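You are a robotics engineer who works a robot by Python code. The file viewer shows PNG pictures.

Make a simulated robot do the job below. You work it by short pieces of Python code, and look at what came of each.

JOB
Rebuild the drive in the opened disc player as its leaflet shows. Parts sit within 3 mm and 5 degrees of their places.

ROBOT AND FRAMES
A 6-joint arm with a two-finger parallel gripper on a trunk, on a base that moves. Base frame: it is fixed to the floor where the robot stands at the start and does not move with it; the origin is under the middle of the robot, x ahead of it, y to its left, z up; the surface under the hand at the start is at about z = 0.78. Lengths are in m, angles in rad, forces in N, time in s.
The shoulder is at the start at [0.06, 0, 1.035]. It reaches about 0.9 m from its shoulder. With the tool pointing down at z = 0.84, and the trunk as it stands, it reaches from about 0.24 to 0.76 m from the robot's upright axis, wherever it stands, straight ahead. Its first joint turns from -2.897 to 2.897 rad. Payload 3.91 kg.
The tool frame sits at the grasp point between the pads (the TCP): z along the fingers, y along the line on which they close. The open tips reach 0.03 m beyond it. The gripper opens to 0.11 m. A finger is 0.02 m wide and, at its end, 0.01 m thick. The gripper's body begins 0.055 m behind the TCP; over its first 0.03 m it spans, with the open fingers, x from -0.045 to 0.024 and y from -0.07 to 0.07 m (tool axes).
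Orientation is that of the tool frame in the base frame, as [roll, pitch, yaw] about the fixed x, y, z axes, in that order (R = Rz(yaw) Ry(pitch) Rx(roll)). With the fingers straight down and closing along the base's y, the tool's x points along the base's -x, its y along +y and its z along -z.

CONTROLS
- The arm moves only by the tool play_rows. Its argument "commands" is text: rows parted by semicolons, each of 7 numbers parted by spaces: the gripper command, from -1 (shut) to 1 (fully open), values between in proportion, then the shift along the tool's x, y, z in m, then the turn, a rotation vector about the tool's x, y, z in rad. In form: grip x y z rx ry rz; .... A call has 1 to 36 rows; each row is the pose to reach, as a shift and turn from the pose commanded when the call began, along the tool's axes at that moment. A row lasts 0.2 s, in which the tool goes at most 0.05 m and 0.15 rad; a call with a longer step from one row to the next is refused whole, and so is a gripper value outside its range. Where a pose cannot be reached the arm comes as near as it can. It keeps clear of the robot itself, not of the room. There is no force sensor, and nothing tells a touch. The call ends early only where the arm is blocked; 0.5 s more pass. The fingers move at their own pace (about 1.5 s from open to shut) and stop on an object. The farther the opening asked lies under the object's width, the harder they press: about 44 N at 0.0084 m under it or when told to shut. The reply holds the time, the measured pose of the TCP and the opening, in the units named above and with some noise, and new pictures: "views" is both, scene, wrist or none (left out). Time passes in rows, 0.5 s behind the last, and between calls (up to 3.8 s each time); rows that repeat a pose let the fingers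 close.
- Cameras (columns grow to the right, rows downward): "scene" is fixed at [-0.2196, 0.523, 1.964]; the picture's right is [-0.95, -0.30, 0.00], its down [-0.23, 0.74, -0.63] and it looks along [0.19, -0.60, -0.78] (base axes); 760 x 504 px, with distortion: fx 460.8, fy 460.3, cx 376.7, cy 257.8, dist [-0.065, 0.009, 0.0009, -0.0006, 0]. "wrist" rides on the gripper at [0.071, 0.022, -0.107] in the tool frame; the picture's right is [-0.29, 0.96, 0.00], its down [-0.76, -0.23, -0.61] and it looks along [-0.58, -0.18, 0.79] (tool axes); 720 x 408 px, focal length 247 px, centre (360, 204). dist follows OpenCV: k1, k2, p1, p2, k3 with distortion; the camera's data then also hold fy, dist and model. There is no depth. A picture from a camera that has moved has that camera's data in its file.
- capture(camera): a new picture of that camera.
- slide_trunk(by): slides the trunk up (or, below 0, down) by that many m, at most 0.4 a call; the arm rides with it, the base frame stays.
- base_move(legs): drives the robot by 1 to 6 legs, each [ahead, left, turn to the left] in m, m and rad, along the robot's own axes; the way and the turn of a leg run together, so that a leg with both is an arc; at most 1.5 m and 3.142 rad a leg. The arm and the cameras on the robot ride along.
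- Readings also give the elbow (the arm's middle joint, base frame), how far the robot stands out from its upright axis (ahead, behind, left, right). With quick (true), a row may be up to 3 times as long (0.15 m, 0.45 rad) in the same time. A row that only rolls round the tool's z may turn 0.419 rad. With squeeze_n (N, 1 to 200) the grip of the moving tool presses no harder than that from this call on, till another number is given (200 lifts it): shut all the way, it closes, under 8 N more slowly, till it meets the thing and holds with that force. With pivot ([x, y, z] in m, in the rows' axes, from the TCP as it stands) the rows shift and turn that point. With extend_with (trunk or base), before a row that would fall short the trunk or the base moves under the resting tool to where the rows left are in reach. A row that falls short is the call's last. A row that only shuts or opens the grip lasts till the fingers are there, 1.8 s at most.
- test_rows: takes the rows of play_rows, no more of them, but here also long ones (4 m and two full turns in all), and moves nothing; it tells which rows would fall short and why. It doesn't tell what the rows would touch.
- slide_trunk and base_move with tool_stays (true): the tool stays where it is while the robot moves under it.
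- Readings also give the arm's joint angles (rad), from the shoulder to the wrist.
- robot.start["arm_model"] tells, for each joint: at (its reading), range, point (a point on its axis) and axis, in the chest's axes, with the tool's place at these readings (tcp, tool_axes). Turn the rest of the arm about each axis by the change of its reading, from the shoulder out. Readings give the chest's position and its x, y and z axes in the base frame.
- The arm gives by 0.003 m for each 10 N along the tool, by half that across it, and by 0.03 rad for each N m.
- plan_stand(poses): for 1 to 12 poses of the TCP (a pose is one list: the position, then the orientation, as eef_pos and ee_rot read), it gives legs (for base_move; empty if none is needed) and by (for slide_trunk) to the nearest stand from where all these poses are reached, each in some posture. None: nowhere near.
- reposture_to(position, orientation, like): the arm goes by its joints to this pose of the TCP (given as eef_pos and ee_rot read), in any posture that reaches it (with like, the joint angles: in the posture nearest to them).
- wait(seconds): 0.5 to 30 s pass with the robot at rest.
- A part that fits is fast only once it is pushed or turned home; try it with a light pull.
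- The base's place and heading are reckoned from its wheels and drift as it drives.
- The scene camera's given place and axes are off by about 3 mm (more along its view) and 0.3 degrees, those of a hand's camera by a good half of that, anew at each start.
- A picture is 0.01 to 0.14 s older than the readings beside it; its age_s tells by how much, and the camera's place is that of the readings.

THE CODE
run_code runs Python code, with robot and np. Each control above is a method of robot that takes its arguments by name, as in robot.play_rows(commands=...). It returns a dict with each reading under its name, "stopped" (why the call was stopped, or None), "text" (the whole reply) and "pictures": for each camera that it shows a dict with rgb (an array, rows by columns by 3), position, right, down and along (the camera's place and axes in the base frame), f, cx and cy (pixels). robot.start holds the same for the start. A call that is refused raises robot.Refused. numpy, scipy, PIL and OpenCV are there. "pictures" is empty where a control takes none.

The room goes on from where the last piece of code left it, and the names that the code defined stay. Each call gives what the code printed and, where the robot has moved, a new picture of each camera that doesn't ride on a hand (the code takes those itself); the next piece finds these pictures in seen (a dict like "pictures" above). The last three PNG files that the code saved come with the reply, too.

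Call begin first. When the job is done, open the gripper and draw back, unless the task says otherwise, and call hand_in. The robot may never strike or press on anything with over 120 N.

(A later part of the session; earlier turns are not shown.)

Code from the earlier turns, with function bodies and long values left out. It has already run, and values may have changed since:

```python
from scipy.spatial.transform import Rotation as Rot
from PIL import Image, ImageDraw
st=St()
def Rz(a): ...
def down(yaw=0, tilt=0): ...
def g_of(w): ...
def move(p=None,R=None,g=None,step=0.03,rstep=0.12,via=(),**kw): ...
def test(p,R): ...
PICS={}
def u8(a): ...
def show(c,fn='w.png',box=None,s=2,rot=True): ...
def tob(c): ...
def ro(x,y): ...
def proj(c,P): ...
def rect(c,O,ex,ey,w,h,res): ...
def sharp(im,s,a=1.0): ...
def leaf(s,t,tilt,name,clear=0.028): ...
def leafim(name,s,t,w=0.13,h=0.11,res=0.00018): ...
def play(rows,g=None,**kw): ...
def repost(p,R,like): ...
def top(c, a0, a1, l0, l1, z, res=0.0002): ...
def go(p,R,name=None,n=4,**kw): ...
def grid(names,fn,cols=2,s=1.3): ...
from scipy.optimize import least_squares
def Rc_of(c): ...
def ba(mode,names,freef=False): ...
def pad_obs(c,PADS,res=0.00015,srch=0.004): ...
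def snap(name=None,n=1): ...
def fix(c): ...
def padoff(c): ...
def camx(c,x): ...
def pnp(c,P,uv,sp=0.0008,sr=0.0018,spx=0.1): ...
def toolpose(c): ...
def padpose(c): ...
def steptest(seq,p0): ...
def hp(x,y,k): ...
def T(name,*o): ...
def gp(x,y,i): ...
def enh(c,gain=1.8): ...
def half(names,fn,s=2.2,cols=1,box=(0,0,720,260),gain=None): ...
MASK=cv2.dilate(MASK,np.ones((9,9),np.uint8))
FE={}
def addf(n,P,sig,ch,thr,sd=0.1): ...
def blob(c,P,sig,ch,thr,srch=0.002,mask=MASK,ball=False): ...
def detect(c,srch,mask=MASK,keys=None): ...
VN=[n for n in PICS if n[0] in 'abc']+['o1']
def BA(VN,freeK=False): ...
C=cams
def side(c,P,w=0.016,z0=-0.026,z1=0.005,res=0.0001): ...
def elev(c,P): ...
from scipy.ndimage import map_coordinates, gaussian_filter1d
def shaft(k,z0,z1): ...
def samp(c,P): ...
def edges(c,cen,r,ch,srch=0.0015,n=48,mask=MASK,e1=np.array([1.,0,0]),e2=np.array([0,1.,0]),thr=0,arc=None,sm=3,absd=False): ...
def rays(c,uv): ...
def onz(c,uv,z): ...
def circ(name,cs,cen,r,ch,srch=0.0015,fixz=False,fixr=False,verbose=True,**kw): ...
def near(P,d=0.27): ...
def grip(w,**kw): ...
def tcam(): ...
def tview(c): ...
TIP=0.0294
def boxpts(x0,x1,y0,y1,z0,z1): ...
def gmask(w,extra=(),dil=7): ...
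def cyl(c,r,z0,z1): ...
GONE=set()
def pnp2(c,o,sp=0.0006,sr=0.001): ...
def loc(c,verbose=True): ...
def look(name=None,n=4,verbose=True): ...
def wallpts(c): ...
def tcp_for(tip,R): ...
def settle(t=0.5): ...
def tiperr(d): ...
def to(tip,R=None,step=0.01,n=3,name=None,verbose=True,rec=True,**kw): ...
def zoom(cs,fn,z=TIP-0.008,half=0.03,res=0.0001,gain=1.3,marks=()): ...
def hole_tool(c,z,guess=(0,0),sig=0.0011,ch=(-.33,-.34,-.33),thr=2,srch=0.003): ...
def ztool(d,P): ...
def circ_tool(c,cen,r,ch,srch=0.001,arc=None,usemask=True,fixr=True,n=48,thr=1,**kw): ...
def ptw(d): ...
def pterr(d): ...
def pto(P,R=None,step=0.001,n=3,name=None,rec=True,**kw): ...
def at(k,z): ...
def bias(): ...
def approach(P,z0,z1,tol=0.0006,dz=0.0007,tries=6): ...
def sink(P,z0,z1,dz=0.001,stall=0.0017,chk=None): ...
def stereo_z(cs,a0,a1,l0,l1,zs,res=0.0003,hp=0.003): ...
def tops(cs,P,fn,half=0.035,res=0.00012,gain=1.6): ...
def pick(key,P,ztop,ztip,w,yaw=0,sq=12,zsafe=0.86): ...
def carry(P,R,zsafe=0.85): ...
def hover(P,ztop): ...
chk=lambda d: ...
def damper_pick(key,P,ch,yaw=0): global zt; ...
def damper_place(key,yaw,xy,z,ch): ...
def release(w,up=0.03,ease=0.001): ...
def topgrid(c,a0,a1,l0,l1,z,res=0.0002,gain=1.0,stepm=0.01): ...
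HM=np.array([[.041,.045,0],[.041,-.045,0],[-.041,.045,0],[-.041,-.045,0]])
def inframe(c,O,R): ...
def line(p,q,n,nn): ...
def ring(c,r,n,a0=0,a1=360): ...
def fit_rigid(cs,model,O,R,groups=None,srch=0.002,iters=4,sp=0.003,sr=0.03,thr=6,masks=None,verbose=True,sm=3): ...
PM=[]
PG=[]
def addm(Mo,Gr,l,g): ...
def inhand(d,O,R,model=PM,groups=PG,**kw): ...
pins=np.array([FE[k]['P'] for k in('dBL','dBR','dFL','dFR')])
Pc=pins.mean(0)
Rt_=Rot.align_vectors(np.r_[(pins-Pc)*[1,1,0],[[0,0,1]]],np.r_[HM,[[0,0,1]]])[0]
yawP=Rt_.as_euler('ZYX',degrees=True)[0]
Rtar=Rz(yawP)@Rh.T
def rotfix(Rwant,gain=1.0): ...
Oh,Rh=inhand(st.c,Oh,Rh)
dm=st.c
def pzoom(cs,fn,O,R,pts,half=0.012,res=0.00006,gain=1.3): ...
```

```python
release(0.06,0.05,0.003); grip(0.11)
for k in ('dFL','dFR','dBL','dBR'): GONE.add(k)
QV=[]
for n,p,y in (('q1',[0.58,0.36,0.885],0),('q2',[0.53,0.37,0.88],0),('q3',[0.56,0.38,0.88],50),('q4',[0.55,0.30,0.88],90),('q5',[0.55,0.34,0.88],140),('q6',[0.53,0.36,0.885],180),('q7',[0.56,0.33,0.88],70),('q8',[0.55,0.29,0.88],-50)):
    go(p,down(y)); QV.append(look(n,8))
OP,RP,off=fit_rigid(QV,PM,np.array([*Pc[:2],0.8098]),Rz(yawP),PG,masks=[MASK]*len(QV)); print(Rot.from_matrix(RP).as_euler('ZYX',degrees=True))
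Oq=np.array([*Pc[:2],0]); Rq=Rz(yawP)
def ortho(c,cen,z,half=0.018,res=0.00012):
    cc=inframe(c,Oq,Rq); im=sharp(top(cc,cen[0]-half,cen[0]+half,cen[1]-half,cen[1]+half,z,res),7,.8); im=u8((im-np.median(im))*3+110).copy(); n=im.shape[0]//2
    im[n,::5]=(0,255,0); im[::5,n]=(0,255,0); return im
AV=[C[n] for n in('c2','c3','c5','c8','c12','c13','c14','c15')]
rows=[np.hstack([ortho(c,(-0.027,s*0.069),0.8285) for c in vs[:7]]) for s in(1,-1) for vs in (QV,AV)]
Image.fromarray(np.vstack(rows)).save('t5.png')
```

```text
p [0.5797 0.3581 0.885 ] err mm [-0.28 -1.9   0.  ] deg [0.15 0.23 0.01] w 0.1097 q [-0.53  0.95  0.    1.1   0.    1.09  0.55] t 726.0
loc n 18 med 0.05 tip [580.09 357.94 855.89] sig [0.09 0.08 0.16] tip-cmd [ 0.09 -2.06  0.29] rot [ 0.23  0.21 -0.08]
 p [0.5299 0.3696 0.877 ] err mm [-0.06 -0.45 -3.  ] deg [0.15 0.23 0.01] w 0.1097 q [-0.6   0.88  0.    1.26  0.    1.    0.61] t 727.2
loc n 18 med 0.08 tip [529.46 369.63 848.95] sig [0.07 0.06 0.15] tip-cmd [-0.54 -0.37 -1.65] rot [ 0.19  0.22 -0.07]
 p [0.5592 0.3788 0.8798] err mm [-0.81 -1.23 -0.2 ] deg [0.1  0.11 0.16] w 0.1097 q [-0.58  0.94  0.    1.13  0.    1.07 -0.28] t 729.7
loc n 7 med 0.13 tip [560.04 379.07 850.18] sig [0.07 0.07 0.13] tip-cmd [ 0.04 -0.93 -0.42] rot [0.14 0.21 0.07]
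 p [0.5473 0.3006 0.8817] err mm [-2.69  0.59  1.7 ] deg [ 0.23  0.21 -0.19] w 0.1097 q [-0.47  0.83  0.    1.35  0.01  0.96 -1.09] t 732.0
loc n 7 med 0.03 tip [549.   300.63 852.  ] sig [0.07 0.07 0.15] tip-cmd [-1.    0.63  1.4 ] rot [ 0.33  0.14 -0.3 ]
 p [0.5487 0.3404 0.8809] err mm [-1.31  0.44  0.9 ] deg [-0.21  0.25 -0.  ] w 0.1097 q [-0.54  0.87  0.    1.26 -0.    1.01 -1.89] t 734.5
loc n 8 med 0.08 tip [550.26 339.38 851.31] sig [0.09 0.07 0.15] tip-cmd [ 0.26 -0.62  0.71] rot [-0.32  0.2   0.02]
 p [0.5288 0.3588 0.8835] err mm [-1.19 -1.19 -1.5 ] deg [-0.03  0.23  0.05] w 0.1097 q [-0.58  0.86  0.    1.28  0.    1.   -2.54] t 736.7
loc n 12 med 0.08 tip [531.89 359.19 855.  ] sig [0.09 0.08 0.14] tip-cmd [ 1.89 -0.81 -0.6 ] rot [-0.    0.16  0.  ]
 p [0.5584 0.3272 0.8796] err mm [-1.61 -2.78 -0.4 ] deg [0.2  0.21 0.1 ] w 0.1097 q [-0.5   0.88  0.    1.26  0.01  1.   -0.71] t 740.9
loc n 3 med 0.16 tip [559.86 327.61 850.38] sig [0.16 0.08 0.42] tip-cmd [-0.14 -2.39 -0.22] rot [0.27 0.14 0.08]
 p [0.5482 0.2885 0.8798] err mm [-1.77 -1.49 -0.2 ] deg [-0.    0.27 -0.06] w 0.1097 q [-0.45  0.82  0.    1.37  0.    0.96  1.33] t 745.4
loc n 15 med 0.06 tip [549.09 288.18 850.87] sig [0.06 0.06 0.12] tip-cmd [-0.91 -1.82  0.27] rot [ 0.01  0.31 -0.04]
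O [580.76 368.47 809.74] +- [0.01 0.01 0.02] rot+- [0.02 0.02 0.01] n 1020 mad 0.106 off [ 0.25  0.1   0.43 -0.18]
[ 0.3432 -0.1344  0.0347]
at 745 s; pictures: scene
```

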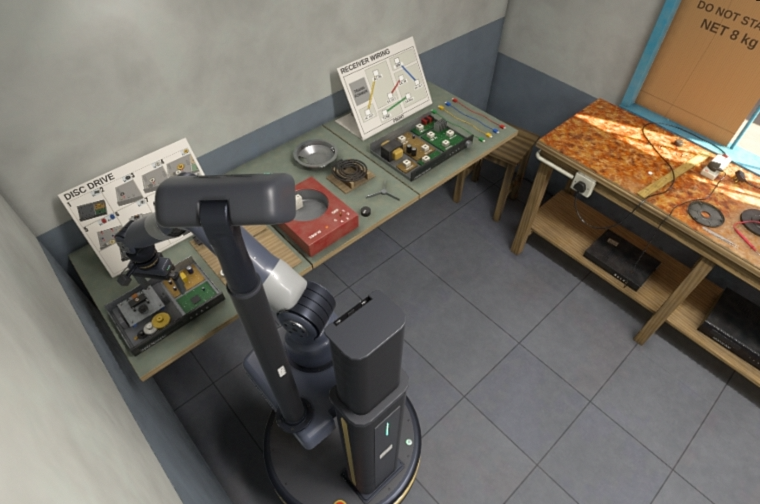

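View /workdir/runs/start0/t5.png

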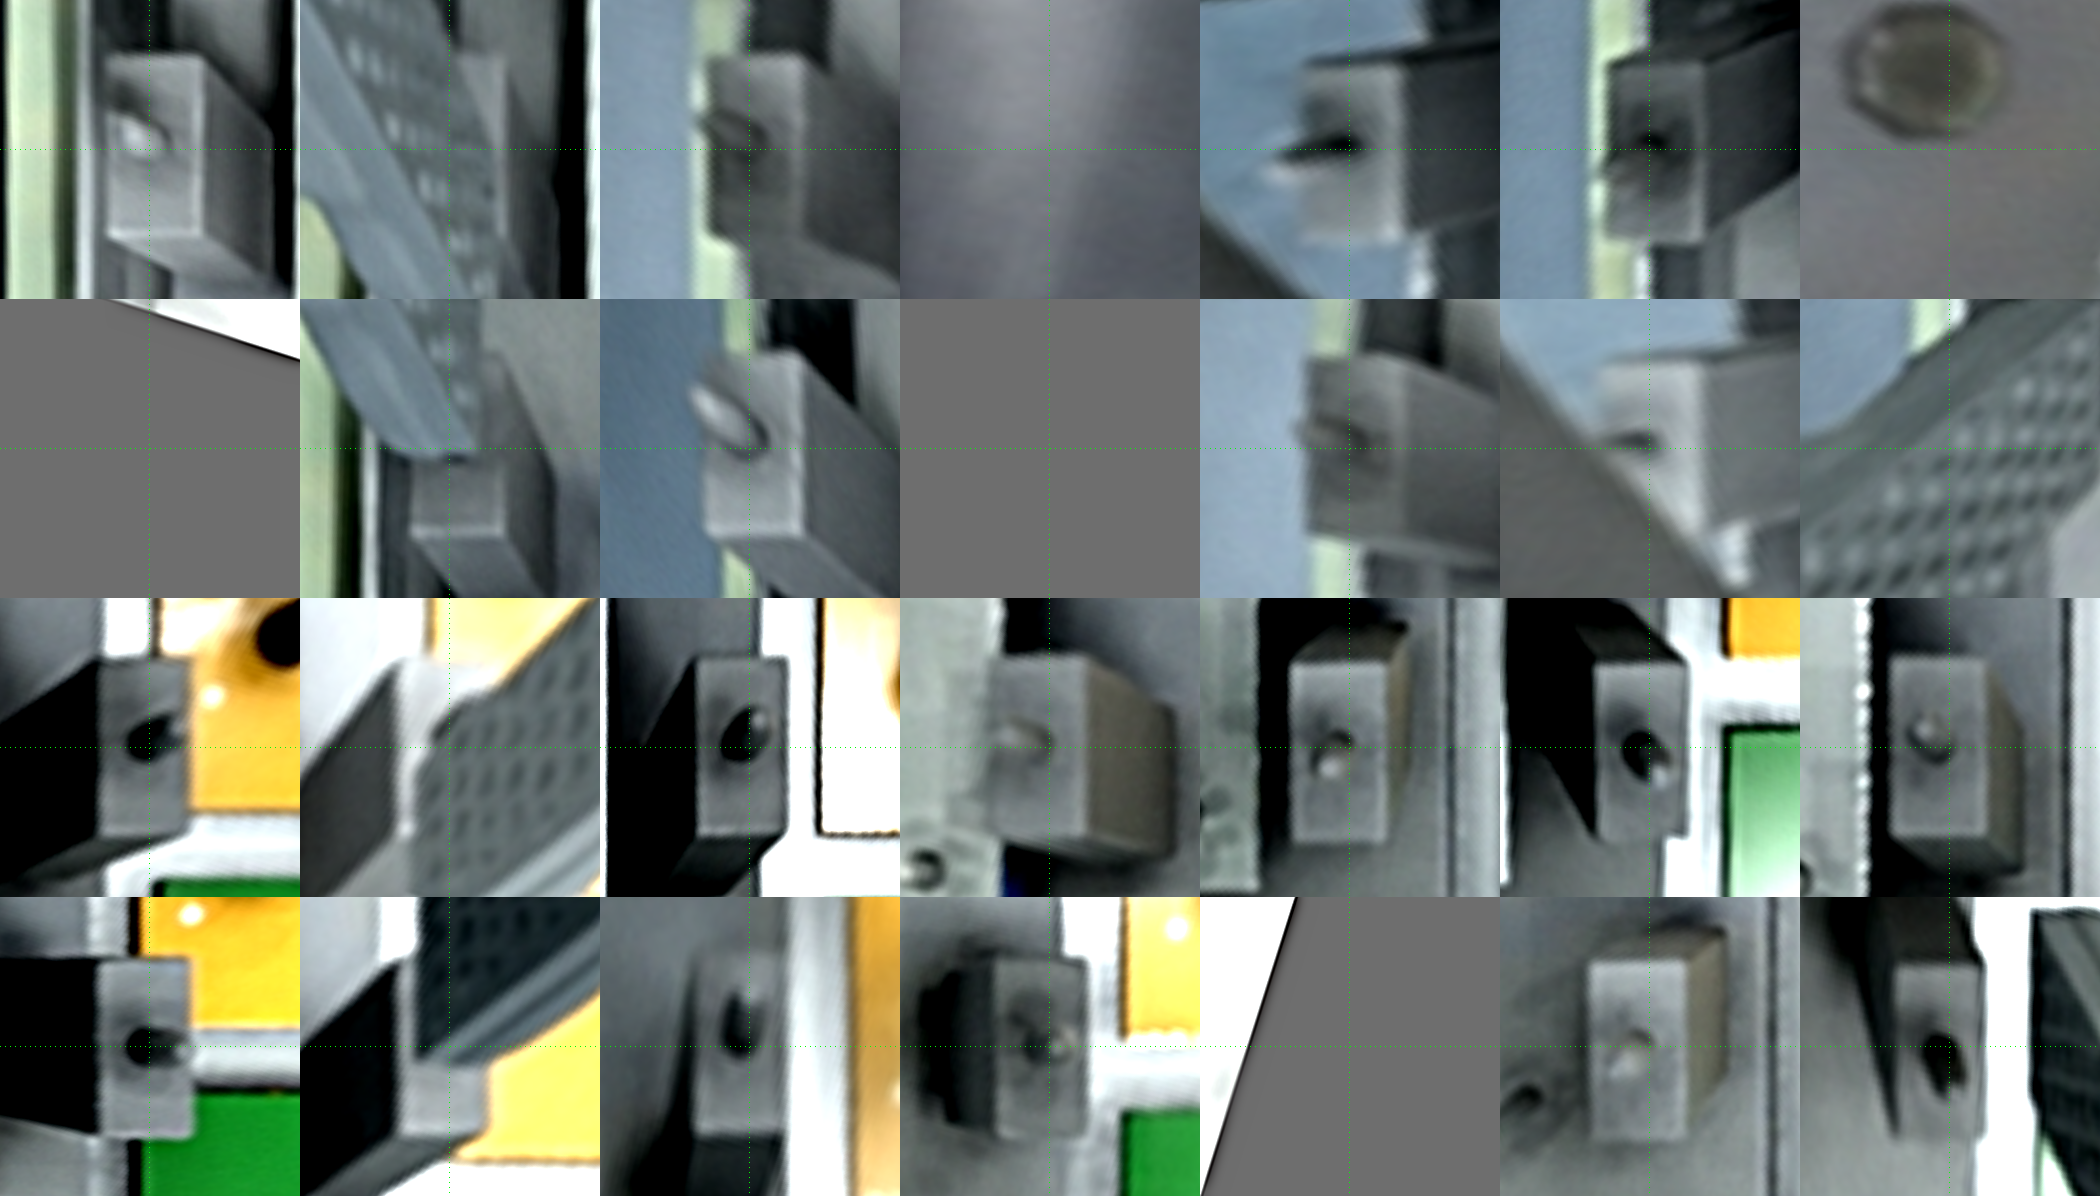

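```python
PO=[];POG=[]
for s in(1,-1):
    y=68*s
    addm(PO,POG,line((-9,y+5.5,0),(9,y+5.5,0),8,(0,1,0))+line((-9,y-5.5,0),(9,y-5.5,0),8,(0,-1,0)),0)
    addm(PO,POG,line((10.7,y-4,0),(10.7,y+4,0),4,(1,0,0))+line((-10.7,y-4,0),(-10.7,y+4,0),4,(-1,0,0)),1)
ALLV=QV+[C[n] for n in VN if n[0] in 'ac']
OB0=Oq+Rq@np.array([-0.027,0,0.8295])
OBt,RBt,off=fit_rigid(ALLV,PO,OB0,Rq,POG,masks=[MASK]*len(ALLV),thr=3,srch=0.0012); print(Rot.from_matrix(RBt).as_euler('ZYX',degrees=True),OB0*1000)
for half_,s in ((PO[:24],1),(PO[24:],-1)):
    o,r_,_=fit_rigid(ALLV,half_,OBt,RBt,POG[:24],masks=[MASK]*len(ALLV),thr=3,srch=0.001,sr=1e-5); print(((o+r_@[0,s*0.068,0])*1000).round(2))
move([0.62,0.15,0.90],down(0))
BV=[]
for n,p,y in (('r1',[0.70,0.10,0.88],0),('r2',[0.71,0.0,0.88],0),('r3',[0.69,0.05,0.885],45),('r4',[0.69,0.03,0.885],90),('r5',[0.69,0.06,0.885],-60)):
    go(p,down(y)); BV.append(look(n,6))
half(['r1','r2','r3','r4','r5'],'h2.png',s=1.4,cols=2)
```

```text
O [552.96 367.58 829.29] +- [0.01 0.01 0.01] rot+- [0.01 0.1  0.01] n 932 mad 0.138 off [ 0.28 -0.03]
[ 0.3861 -0.4514 -0.1791] [553.0704 367.4611 829.5   ]
O [553.2  367.48 829.47] +- [0.02 0.03 0.03] rot+- [0. 0. 0.] n 304 mad 0.128 off [0.43 0.27]
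[552.75 435.48 829.26]
O [552.95 367.61 829.22] +- [0.01 0.01 0.02] rot+- [0. 0. 0.] n 631 mad 0.121 off [ 0.18 -0.04]
[553.41 299.61 829.44]
 p [0.698  0.0978 0.8787] err mm [-2.   -2.18 -1.3 ] deg [-0.09 -0.11 -0.04] w 0.1097 q [-0.04  1.04  0.    0.92 -0.    1.17  0.06] t 749.3
loc n 0 med None tip [697.74  97.02 850.91] sig [0. 0. 0.] tip-cmd [-2.26 -2.98  0.31] rot [-0.08  0.02 -0.  ]
 p [ 0.7078 -0.0008  0.8791] err mm [-2.2  -0.81 -0.9 ] deg [-0.09 -0.11 -0.04] w 0.1097 q [ 0.12  1.09  0.    0.85 -0.    1.21 -0.1 ] t 751.5
loc n 0 med None tip [709.04  -1.34 849.38] sig [0. 0. 0.] tip-cmd [-0.96 -1.34 -1.22] rot [-0.01  0.1  -0.08]
 p [0.6893 0.0502 0.8853] err mm [-0.68  0.24  0.3 ] deg [ 0.02 -0.15 -0.11] w 0.1097 q [ 0.04  1.01  0.    0.97  0.    1.16 -0.8 ] t 753.8
loc n 8 med 0.03 tip [689.71  49.69 855.92] sig [0.11 0.21 0.31] tip-cmd [-0.29 -0.31  0.32] rot [-0.04 -0.05 -0.22]
 p [0.6906 0.0294 0.8835] err mm [ 0.58 -0.56 -1.5 ] deg [ 0.06  0.15 -0.14] w 0.1097 q [ 0.07  1.02  0.    0.96  0.    1.16 -1.63] t 756.2
loc n 1 med 0.09 tip [690.87  28.84 854.82] sig [0.34 0.39 0.45] tip-cmd [ 0.87 -1.16 -0.78] rot [ 0.1   0.16 -0.11]
 p [0.6887 0.0576 0.8843] err mm [-1.25 -2.45 -0.7 ] deg [0.02 0.19 0.03] w 0.1097 q [0.02 1.01 0.   0.97 0.   1.16 1.04] t 761.4
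loc n 0 med None tip [689.85  58.63 856.  ] sig [0. 0. 0.] tip-cmd [-0.15 -1.37  0.4 ] rot [ 0.1   0.25 -0.11]
at 761 s; pictures: scene
```

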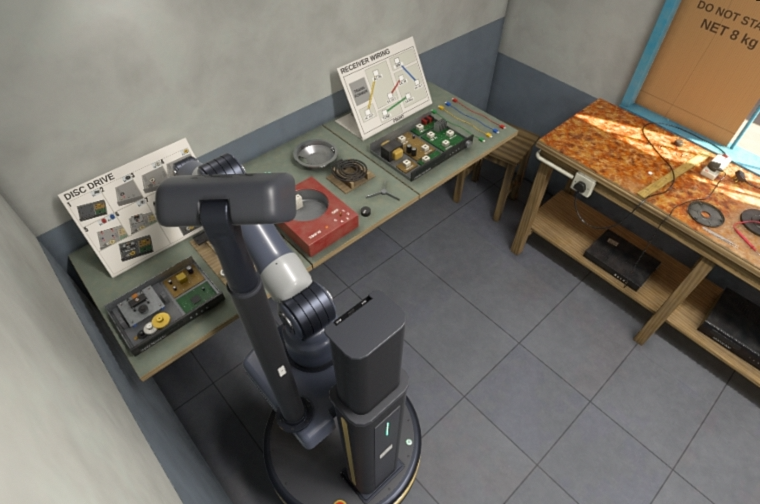

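View /workdir/runs/start0/h2.png

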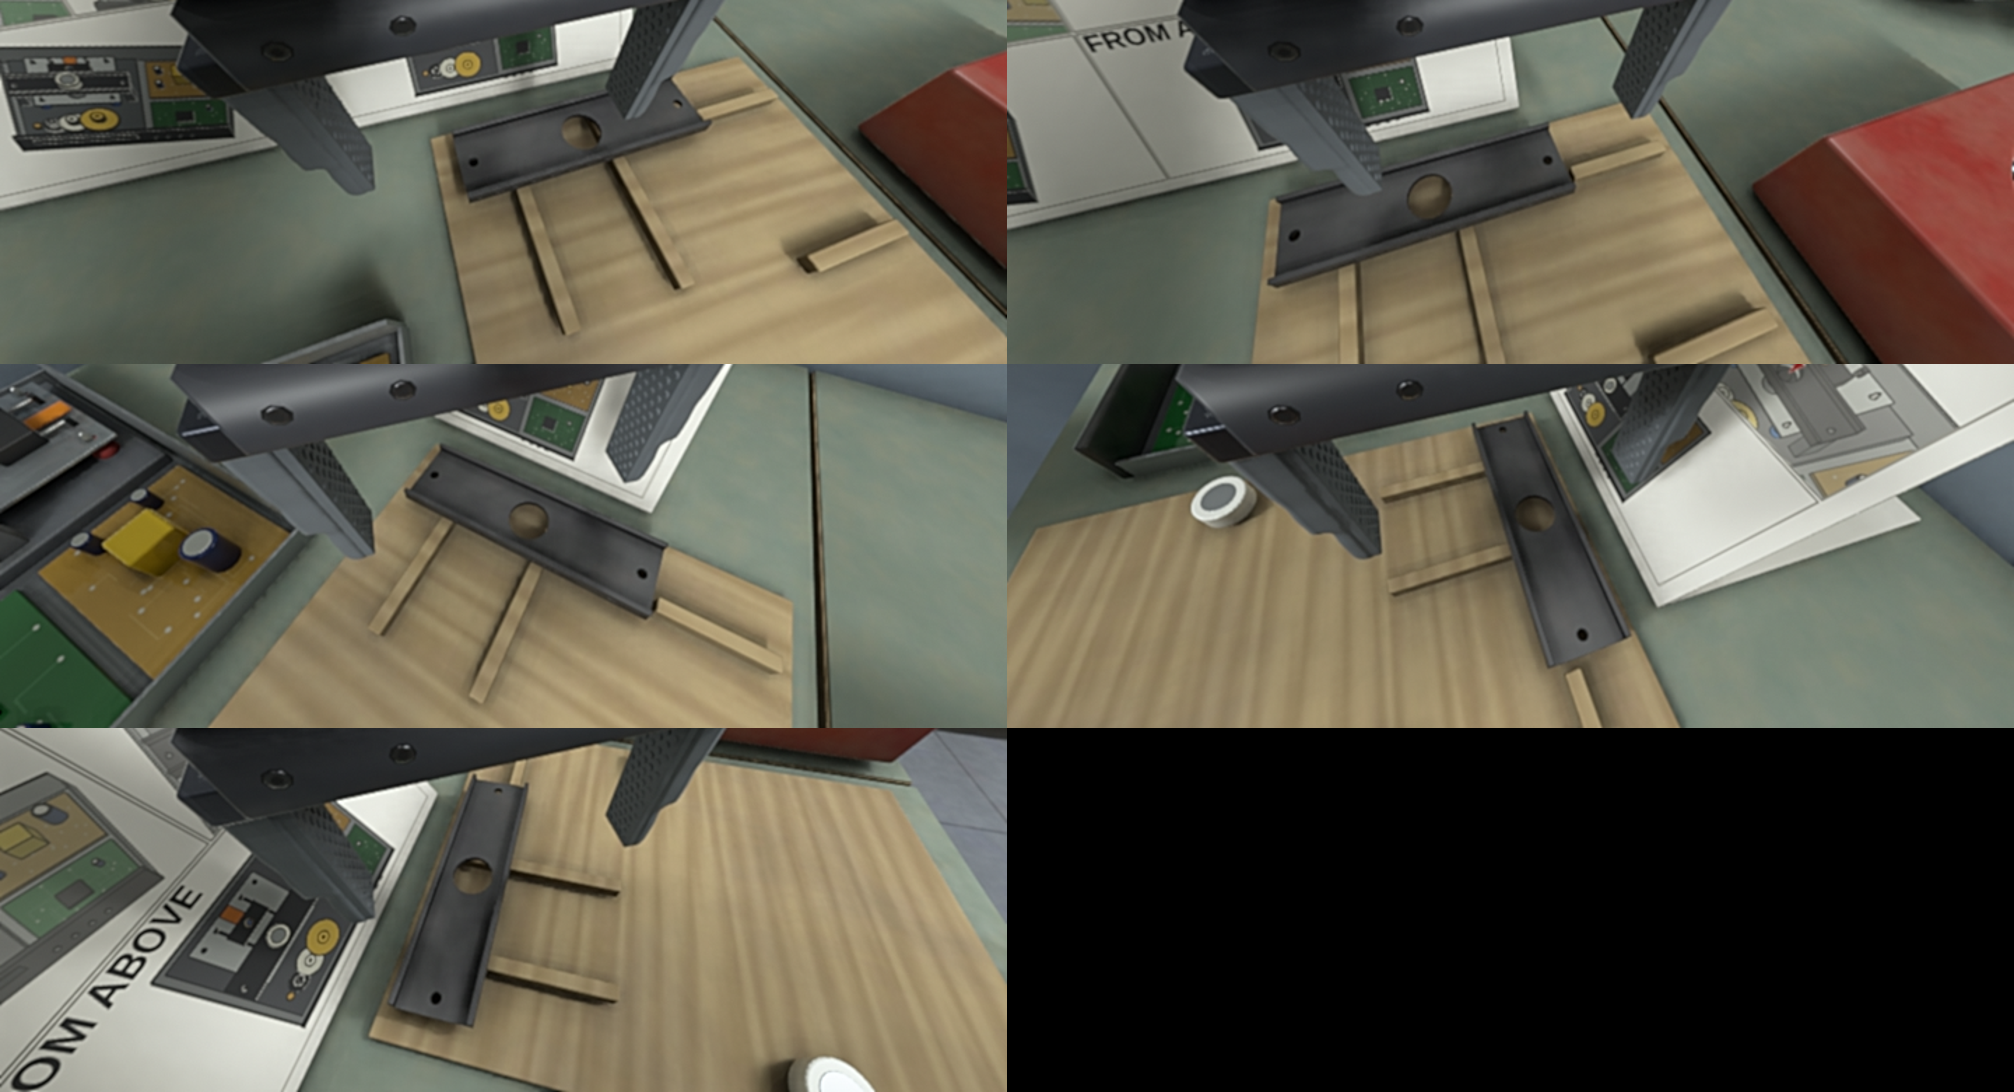

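```python
BM=[];BG=[]
for s in(1,-1): addm(BM,BG,ring((0,68*s,0),2.6,14),0)
addm(BM,BG,ring((0,0,0),12.5,36),1)
addm(BM,BG,line((-15,77,0),(15,77,0),10,(0,1,0))+line((-15,-77,0),(15,-77,0),10,(0,-1,0)),2)
BA_=BV+[C['b5'],C['b6'],PICS['m1'],PICS['m2']]
Ob,Rb,off=fit_rigid(BA_,BM,np.array([0.7118,0.043,0.7975]),Rz(0.3),BG,masks=[MASK]*len(BA_),thr=4,srch=0.002); print(Rot.from_matrix(Rb).as_euler('ZYX',degrees=True))
for c in BA_:
    try: fit_rigid([c],BM,Ob,Rb,BG,masks=[MASK],thr=4,srch=0.0015,sr=0.001,sp=0.001)
    except Exception as e: print(e)
rows=[]
for c in (BV[0],BV[1],BV[3],BA_[7]):
    rows.append(np.hstack([topgrid(inframe(c,Ob,Rb),-0.035,0.035,-0.085,0.085,z,0.00018,gain=1.6) for z in(0,0.005)]))
Image.fromarray(np.vstack(rows)).save('t6.png')
```

```text
O [711.06  42.64 800.19] +- [0.01 0.01 0.02] rot+- [0.02 0.14 0.02] n 613 mad 0.171 off [-0.13 -0.44 -1.24]
[ 0.2579 -0.4014 -0.085 ]
O [711.24  42.3  800.13] +- [0.07 0.05 0.14] rot+- [0.05 0.06 0.04] n 80 mad 0.112 off [-0.27 -0.52 -0.96]
O [711.25  42.91 799.95] +- [0.04 0.02 0.08] rot+- [0.04 0.06 0.03] n 84 mad 0.062 off [-0.09 -0.45 -1.23]
O [710.59  42.75 800.04] +- [0.05 0.03 0.1 ] rot+- [0.04 0.06 0.03] n 84 mad 0.068 off [-0.25 -0.46 -1.24]
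O [711.08  42.61 800.2 ] +- [0.03 0.04 0.11] rot+- [0.05 0.06 0.03] n 82 mad 0.089 off [-0.08 -0.42 -1.3 ]
O [711.75  42.27 799.83] +- [0.04 0.05 0.14] rot+- [0.05 0.06 0.03] n 81 mad 0.116 off [-0.09 -0.51 -0.96]
O [711.08  43.14 800.36] +- [0.07 0.03 0.13] rot+- [0.05 0.06 0.04] n 67 mad 0.083 off [-0.29 -0.47 -0.95]
O [711.01  42.71 799.05] +- [0.07 0.04 0.13] rot+- [0.05 0.06 0.03] n 62 mad 0.071 off [-0.2  -0.5  -1.12]
O [710.77  42.54 800.03] +- [0.14 0.11 0.22] rot+- [0.05 0.06 0.04] n 56 mad 0.06 off [-0.01 -0.56 -1.  ]
O [710.43  42.71 800.06] +- [0.22 0.52 0.83] rot+- [0.06 0.06 0.06] n 24 mad 0.032 off [ 0.01  0.   -1.14]
at 761 s; pictures: t6.png
```

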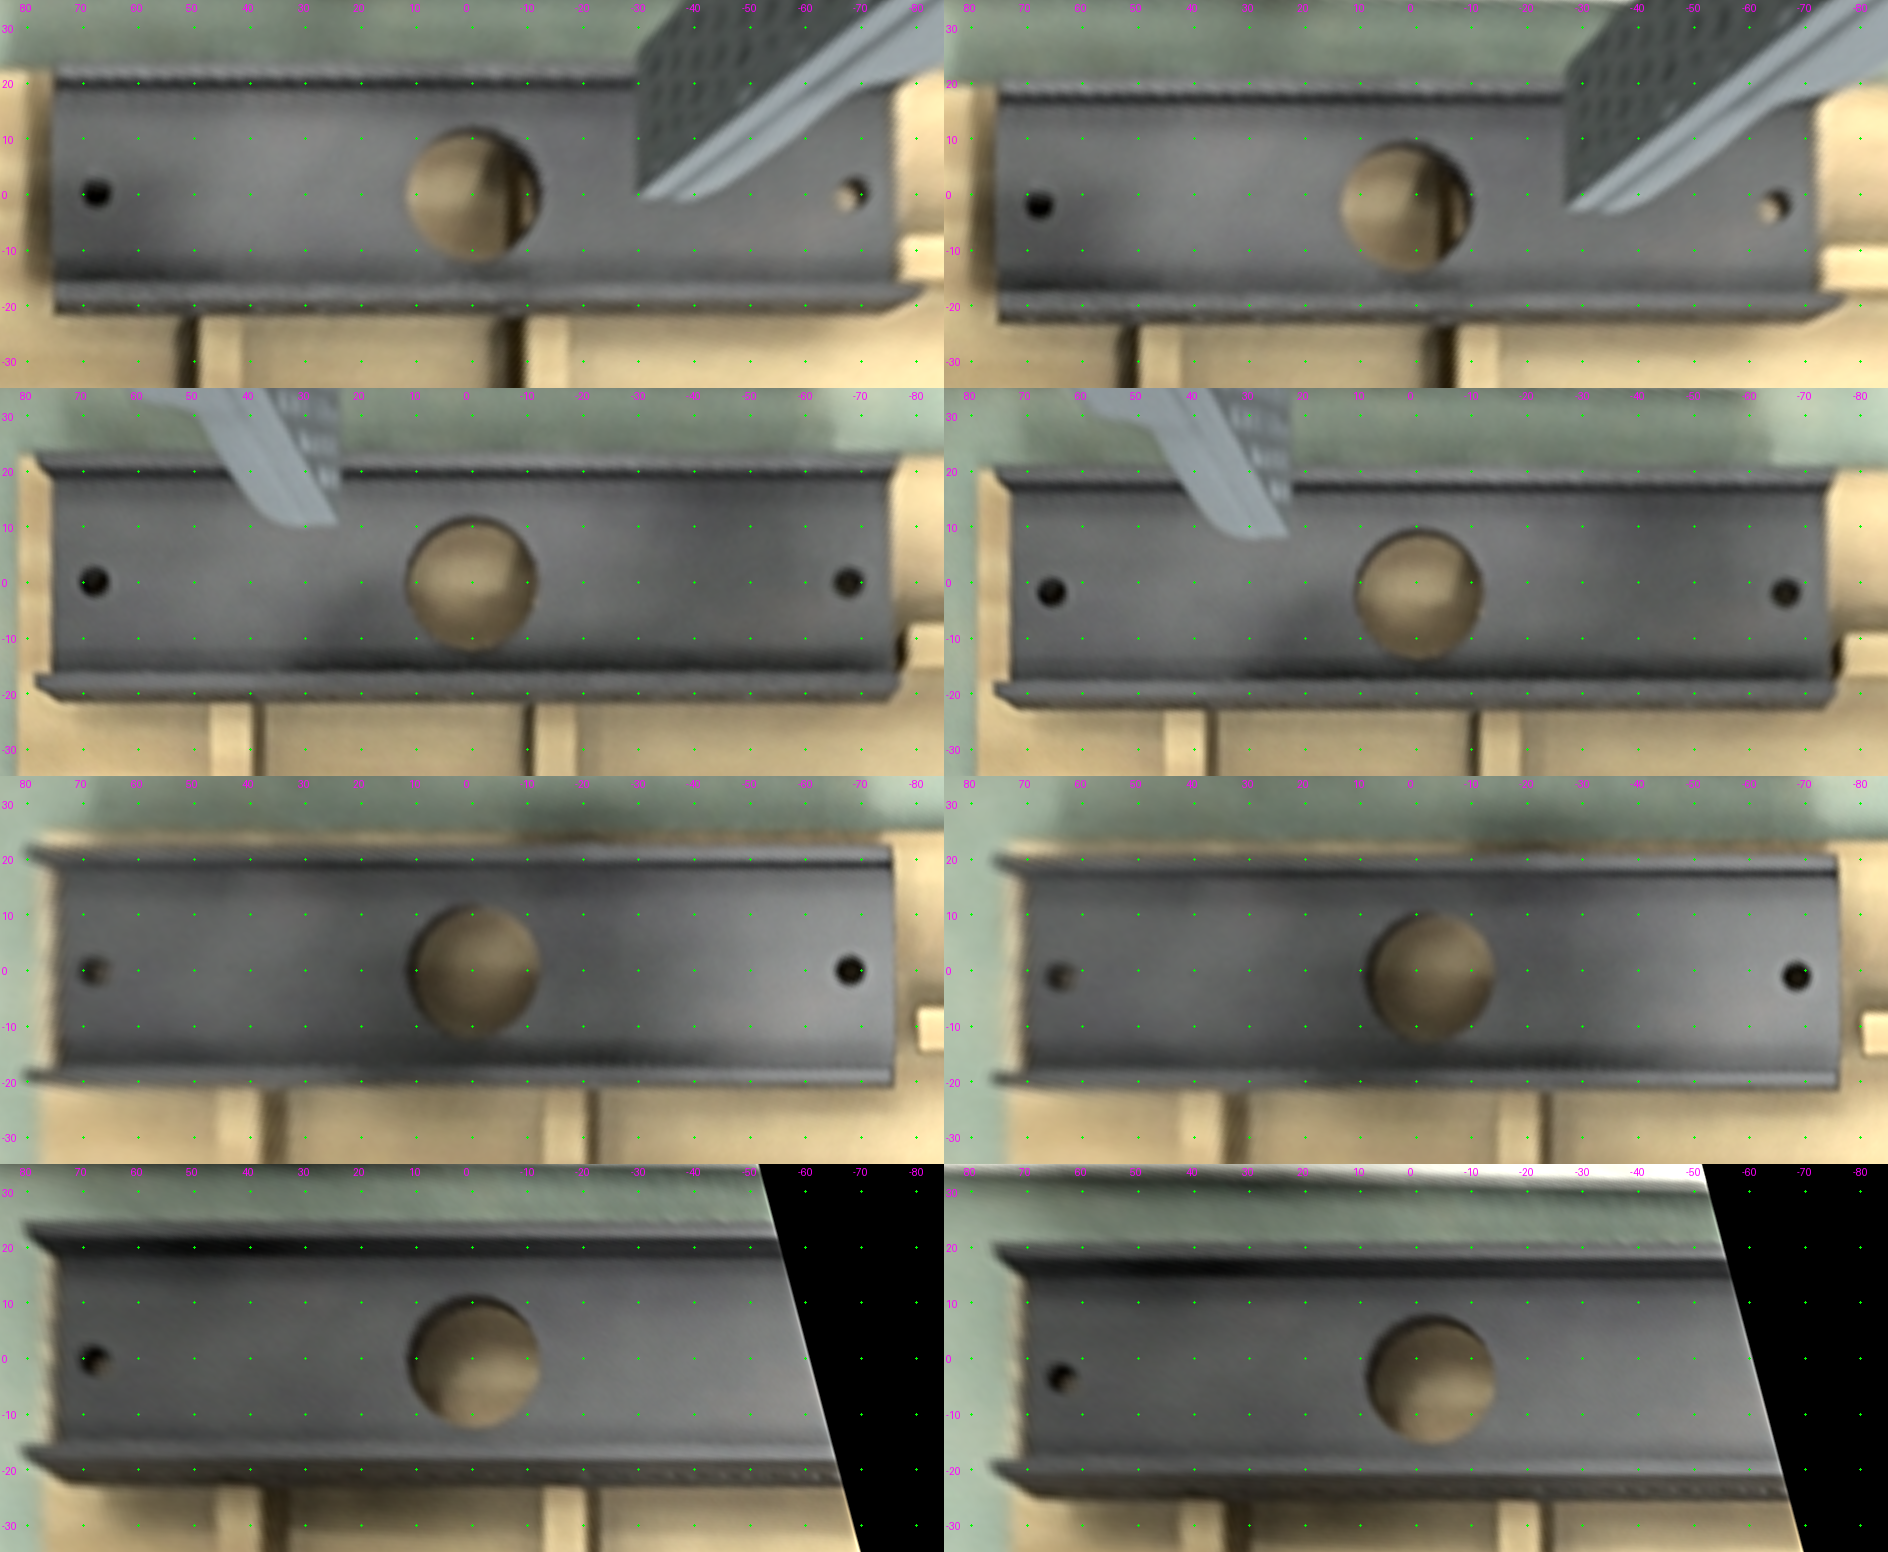

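```python
gy=circ('yellow',QV,at('pin3',0.8087),0.0264,(1,0,-1),0.001,arc=lambda t:t>-0.3,thr=5)
gw=circ('white',QV,at('pin2',0.8041),0.0205,(0,0,1),0.001,arc=lambda t:t>-0.3,thr=10)
WM=[]
for (p,nn,t),g in zip(PM,PG):
    if g==0: WM.append((OP+RP@(p+nn*0.00025),RP@nn,RP@t))
WM+=ring(gy[:3]*1000,gy[3]*1000,40)+ring(gw[:3]*1000,gw[3]*1000,14,50,150)+ring(gw[:3]*1000,gw[3]*1000,7,170,250)
WP_=np.array([m[0] for m in WM]);WN_=np.array([m[1] for m in WM]);WT_=np.array([m[2] for m in WM])
def wedges(c,m,srch=0.0012):
    rr=np.arange(-srch-0.0008,srch+0.00081,0.0001)
    Pw=WP_[:,None,None]+WT_[:,None,None]*np.linspace(-.0015,.0015,7)[None,:,None,None]+WN_[:,None,None]*rr[None,None,:,None]
    v,uv=samp(c,Pw); v=v.mean(1); uv=uv[:,3]; g=np.linalg.norm(gaussian_filter1d(v,3,axis=1,order=1),axis=-1)*10
    I=[];U=[]
    for i in range(len(WM)):
        d=WP_[i]-c['position']; d/=np.linalg.norm(d)
        if d@WN_[i]<-0.05 or d@c['along']<0.1: continue
        j=8+g[i,8:-8].argmax(); u=uv[i,j]
        if j in(8,len(rr)-9) or g[i,j]<10 or not(5<u[0]<714 and 5<u[1]<402) or m[int(u[1]),int(u[0])]: continue
        s=0.5*(g[i,j-1]-g[i,j+1])/(g[i,j-1]-2*g[i,j]+g[i,j+1]); I.append(i); U.append(proj(c,Pw[i,3,j]+WN_[i]*s*0.0001))
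    return np.array(I,int),np.array(U).reshape(-1,2)
_loc=loc
def loc(c,verbose=True):
    d=_loc(c,verbose)
    if not st.useW: return d
    c0=fix(c); m=d['mask']; keys=[k for k in FE if k not in GONE]
    for it in range(3):
        o=detect(d,0.0012,m,keys); k=list(o); P=np.array([FE[i]['P'] for i in k]).reshape(-1,3); uv=np.array([o[i] for i in k]).reshape(-1,2); sd=np.array([FE[i]['sd'] for i in k])
        I,U=wedges(d,m,0.002 if it==0 else 0.001)
        if len(I)<8: return d
        def f(x):
            cc=camx(c0,x); r=(proj(cc,P)-uv)/sd[:,None]; n2=(r**2).sum(1,keepdims=True); r=r*np.sqrt(4*np.log1p(n2/4)/(n2+1e-12))
            dd=rays(cc,U); Q=cc['position']+dd*((WP_[I,2]-cc['position'][2])/dd[:,2])[:,None]; e=((Q-WP_[I])*WN_[I]).sum(1)/0.0002
            return np.r_[r.ravel(),np.sign(e)*np.sqrt(np.log1p(e*e)),x[:3]/0.0006,x[3:]/0.001]
        s=least_squares(f,d.get('dx',np.zeros(6)),x_scale=1e-3); d=camx(c0,s.x); d['dx']=s.x
    d['res']=dict(zip(k,np.linalg.norm(proj(d,P)-uv,axis=1).round(2))); d['res']['ne']=len(I); cov=np.linalg.inv(s.jac.T@s.jac)
    d['mask']=m; d['vp'],d['vR']=toolpose(d); d['tip']=tip=d['vp']+d['vR'][:,2]*TIP
    v=tip-d['position']; J=np.c_[np.eye(3),-np.array([[0,-v[2],v[1]],[v[2],0,-v[0]],[-v[1],v[0],0]])]; d['sig']=np.sqrt(np.diag(J@cov@J.T))*1000
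    if verbose: print('  with edges',len(I),(tip*1000).round(2),d['sig'].round(2))
    return d
st.useW=False
Ob=np.array([0.7111,0.0427,0.8001]); Rb=Rz(0.26)
Rg=Rb@down(90); Pg=Ob+Rb@np.array([0,0.003,-0.005])
print(test(tcp_for(Pg,Rg),Rg))
BM=[];BG=[]
for s in(1,-1): addm(BM,BG,ring((0,68*s,0),2.5,14),0)
addm(BM,BG,ring((0,0,0),12.05,36),1)
addm(BM,BG,line((-15,75.9,0),(15,75.9,0),10,(0,1,0))+line((-15,-75.9,0),(15,-75.9,0),10,(0,-1,0)),2)
addm(BM,BG,line((21,-74,5),(21,74,5),36,(1,0,0))+line((-21,-74,5),(-21,74,5),36,(-1,0,0)),3)
move([0.68,0.046,0.89],down(20),g=g_of(0.054)); move(tcp_for(Pg+[-0.01,0,0.06],Rg),Rg); move(tcp_for(Pg+[0,0,0.035],Rg),step=0.01); settle()
def bridge_rel(d,Oh=None,Rh=None):
    if Oh is None: Oh,Rh=d['vR'].T@(Ob-d['vp']),d['vR'].T@Rb
    O,R,off=fit_rigid([tview(d)],BM,Oh,Rh,BG,masks=[gmask(d['w'],(),5)],thr=4,sr=0.01)
    print('    rot in tool',np.degrees(Rot.from_matrix(R@down(90)).as_rotvec()).round(2)); return O,R
d=look(); bridge_rel(d); print(d['vR'].T@(Ob-d['vp'])*1000); show(d,'w3.png')
```

```text
yellow [491.5  345.61 809.62  26.34] views 8 n 151 mad 0.131
white [490.86 379.68 804.9   20.52] views 6 n 117 mad 0.109
every row is in reach
loc n 0 med None tip [710.8   45.59 830.42] sig [0. 0. 0.] tip-cmd [-0.28 -0.11  0.32] rot [ 0.    0.23 -0.1 ]
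O [ 2.39  0.63 60.01] +- [0.04 0.02 0.12] rot+- [0.06 0.26 0.02] n 147 mad 0.092 off [ 0.19 -0.05 -0.05 -0.15]
    rot in tool [0.46 0.3  0.05]
[ 2.8947 -0.4088 59.7181]
at 769 s; pictures: scene, w3.png
```

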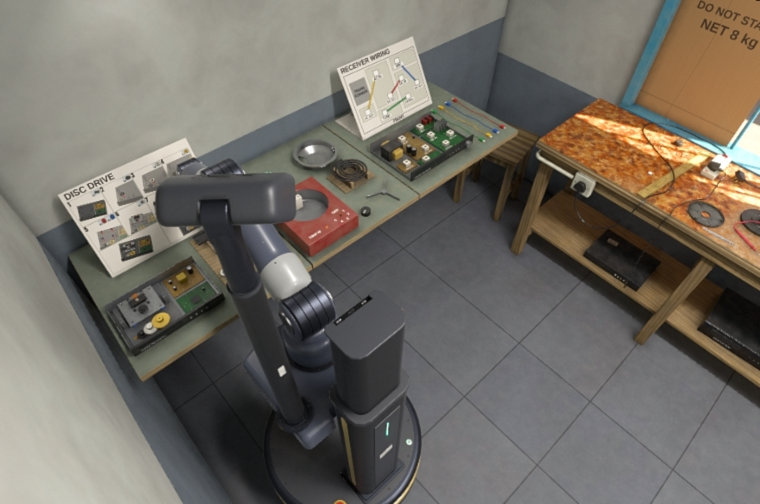

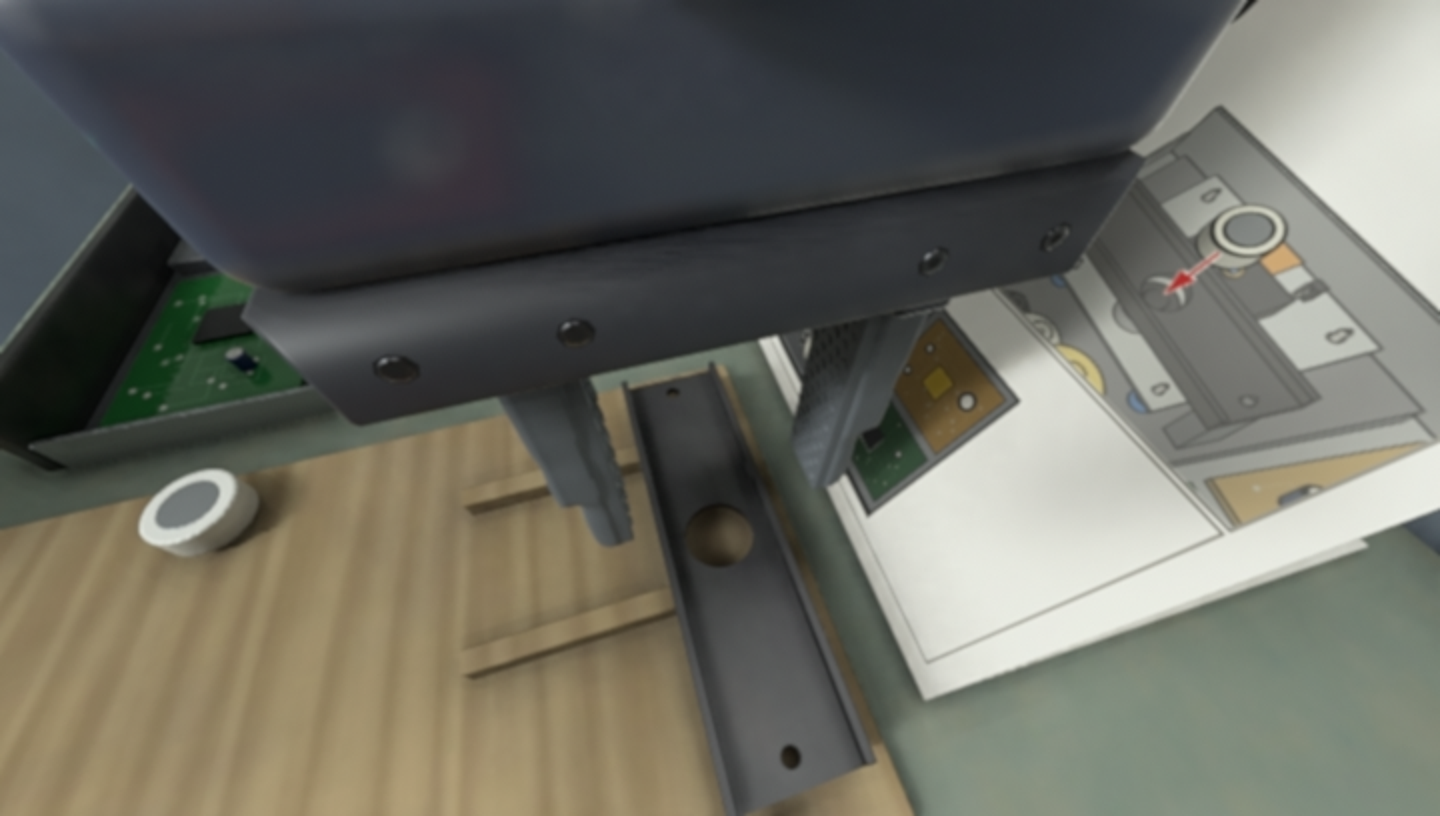

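```python
Oh,Rh=bridge_rel(st.c)
want=np.array([0.0025,0,0.0246])
for h_ in (0.018,0.009,0.003,0.0):
    dl=Oh-(want+[0,0,h_]); dl[:2]*=0.6
    move(st.cp+st.cR@dl,step=0.002); settle(); d=look(verbose=False); Oh,Rh=bridge_rel(d,Oh-dl,Rh)
grip(0.0,squeeze_n=20); print(st.w); d1=look(n=6,verbose=False); Oh,Rh=bridge_rel(d1,Oh*[1,0,1],Rh)
move(st.cp+[0,0,0.008],step=0.001); move(st.cp+[-0.008,0,0.03],step=0.004); d2=look(n=6,verbose=False); print(st.w); Oh,Rh=bridge_rel(d2,Oh,Rh)
show(d2,'w3.png')
```

```text
O [ 2.39  0.63 60.01] +- [0.04 0.02 0.12] rot+- [0.06 0.26 0.02] n 147 mad 0.092 off [ 0.19 -0.05 -0.05 -0.15]
    rot in tool [0.46 0.3  0.05]
O [ 2.   -0.26 42.37] +- [0.04 0.02 0.11] rot+- [0.1  0.37 0.02] n 132 mad 0.079 off [ 0.21 -0.01  0.05 -0.06]
    rot in tool [0.14 0.58 0.11]
O [ 2.33  0.34 33.25] +- [0.04 0.02 0.11] rot+- [0.14 0.36 0.03] n 120 mad 0.073 off [ 0.23 -0.06  0.08 -0.08]
    rot in tool [0.19 0.16 0.06]
O [ 2.24 -0.71 27.73] +- [0.04 0.02 0.1 ] rot+- [0.15 0.33 0.03] n 118 mad 0.094 off [ 0.23 -0.15  0.04 -0.09]
    rot in tool [0.69 0.19 0.08]
O [ 2.13  0.17 24.47] +- [0.04 0.02 0.1 ] rot+- [0.15 0.34 0.03] n 116 mad 0.077 off [ 0.23 -0.15  0.06 -0.1 ]
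    rot in tool [0.79 0.16 0.07]
0.0417
O [ 1.78  0.23 24.91] +- [0.04 0.03 0.1 ] rot+- [0.2  0.35 0.05] n 96 mad 0.067 off [ 0.23 -0.14  0.09 -0.08]
    rot in tool [0.43 0.   0.21]
0.0417
O [ 1.76 -0.03 27.01] +- [0.05 0.03 0.11] rot+- [0.22 0.4  0.06] n 91 mad 0.071 off [ 0.17 -0.58  0.21  0.21]
    rot in tool [-1.05 -0.19  0.22]
at 781 s; pictures: scene, w3.png
```

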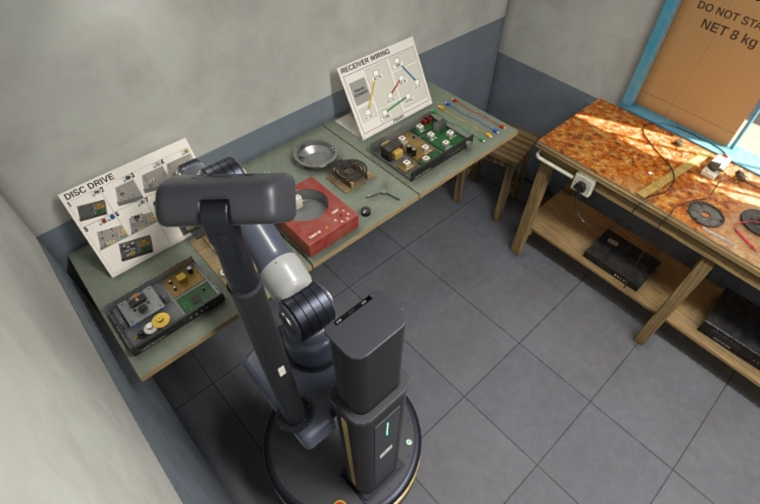

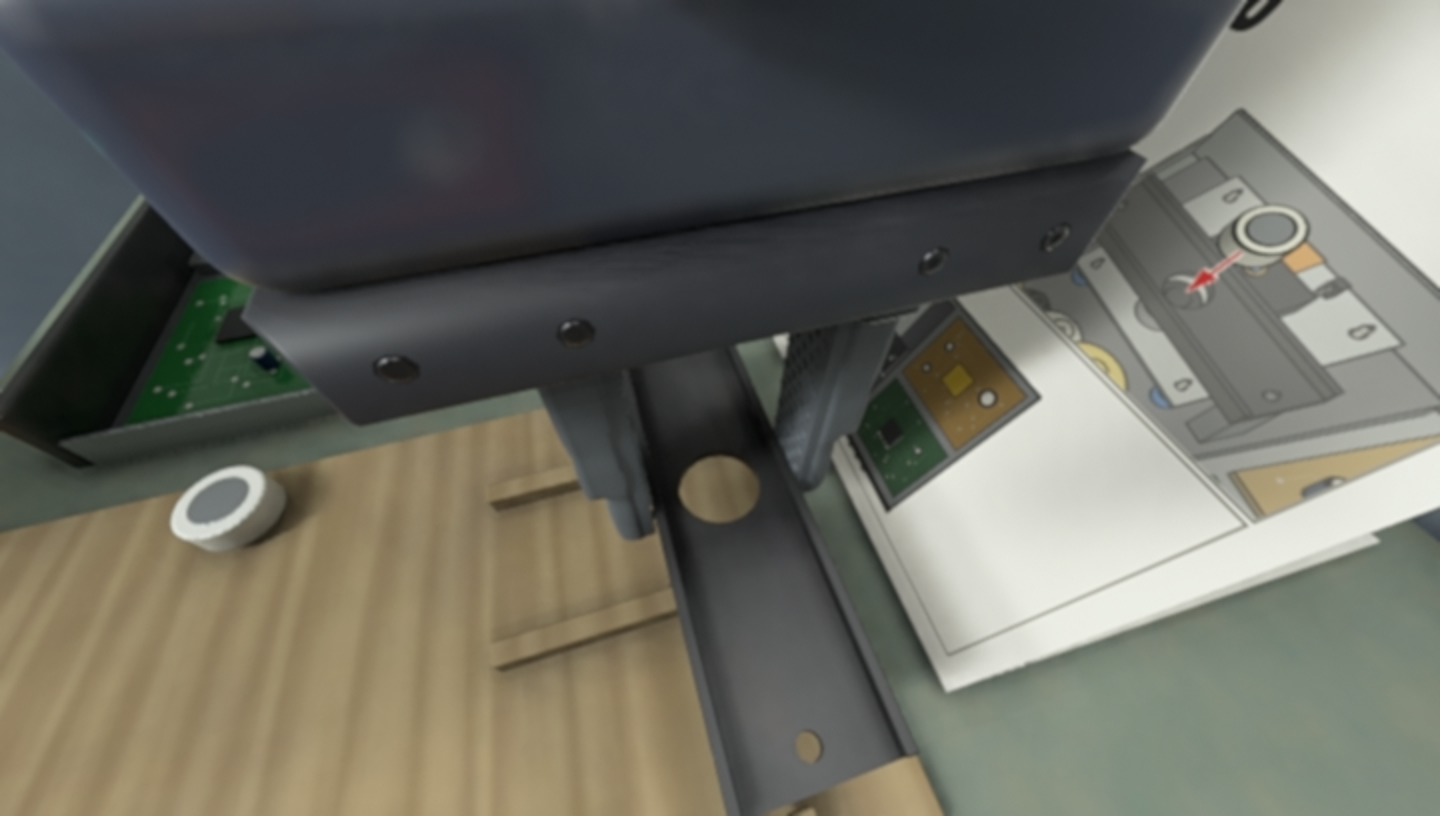

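```python
BM=[];BG=[]
addm(BM,BG,ring((0,-68,0),2.6,20),0)
addm(BM,BG,ring((0,0,0),12.05,24,180,360),-1)
addm(BM,BG,line((-15,-75.9,0),(15,-75.9,0),10,(0,-1,0)),1)
addm(BM,BG,line((21,-74,5),(21,60,5),36,(1,0,0))+line((-21,-74,5),(-21,60,5),36,(-1,0,0)),-1)
R90=down(90).T
def bridge_rel(d,Oh,Rh):
    O,R,off=fit_rigid([tview(d)],BM,Oh,R90,BG,masks=[gmask(d['w'],(),5)],thr=4,sr=0.004)
    print('    rot in tool',np.degrees(Rot.from_matrix(R@down(90)).as_rotvec()).round(2),'hole',((O+R@[0,-0.068,0])*1000).round(2)); return O,R
for d in (d1,d2): Oh,Rh=bridge_rel(d,np.array([0.0018,0.0002,0.0249]),R90)
Image.fromarray(np.vstack([topgrid(inframe(tview(c),np.array([0.0018,0.0002,0.0249]),R90),-0.03,0.03,-0.085,0.06,0,0.0001,gain=1.6) for c in(d1,d2)])).save('t7.png')
```

```text
O [ 1.74  0.24 24.97] +- [0.03 0.03 0.11] rot+- [0.16 0.2  0.04] n 93 mad 0.089 off [0.13 0.13]
    rot in tool [-0.22  0.01  0.18] hole [69.74  0.45 24.96]
O [ 1.68  0.24 25.58] +- [0.04 0.03 0.11] rot+- [0.15 0.2  0.04] n 92 mad 0.062 off [0.03 0.23]
    rot in tool [-0.41 -0.42  0.13] hole [69.68  0.4  26.07]
at 781 s; pictures: t7.png
```

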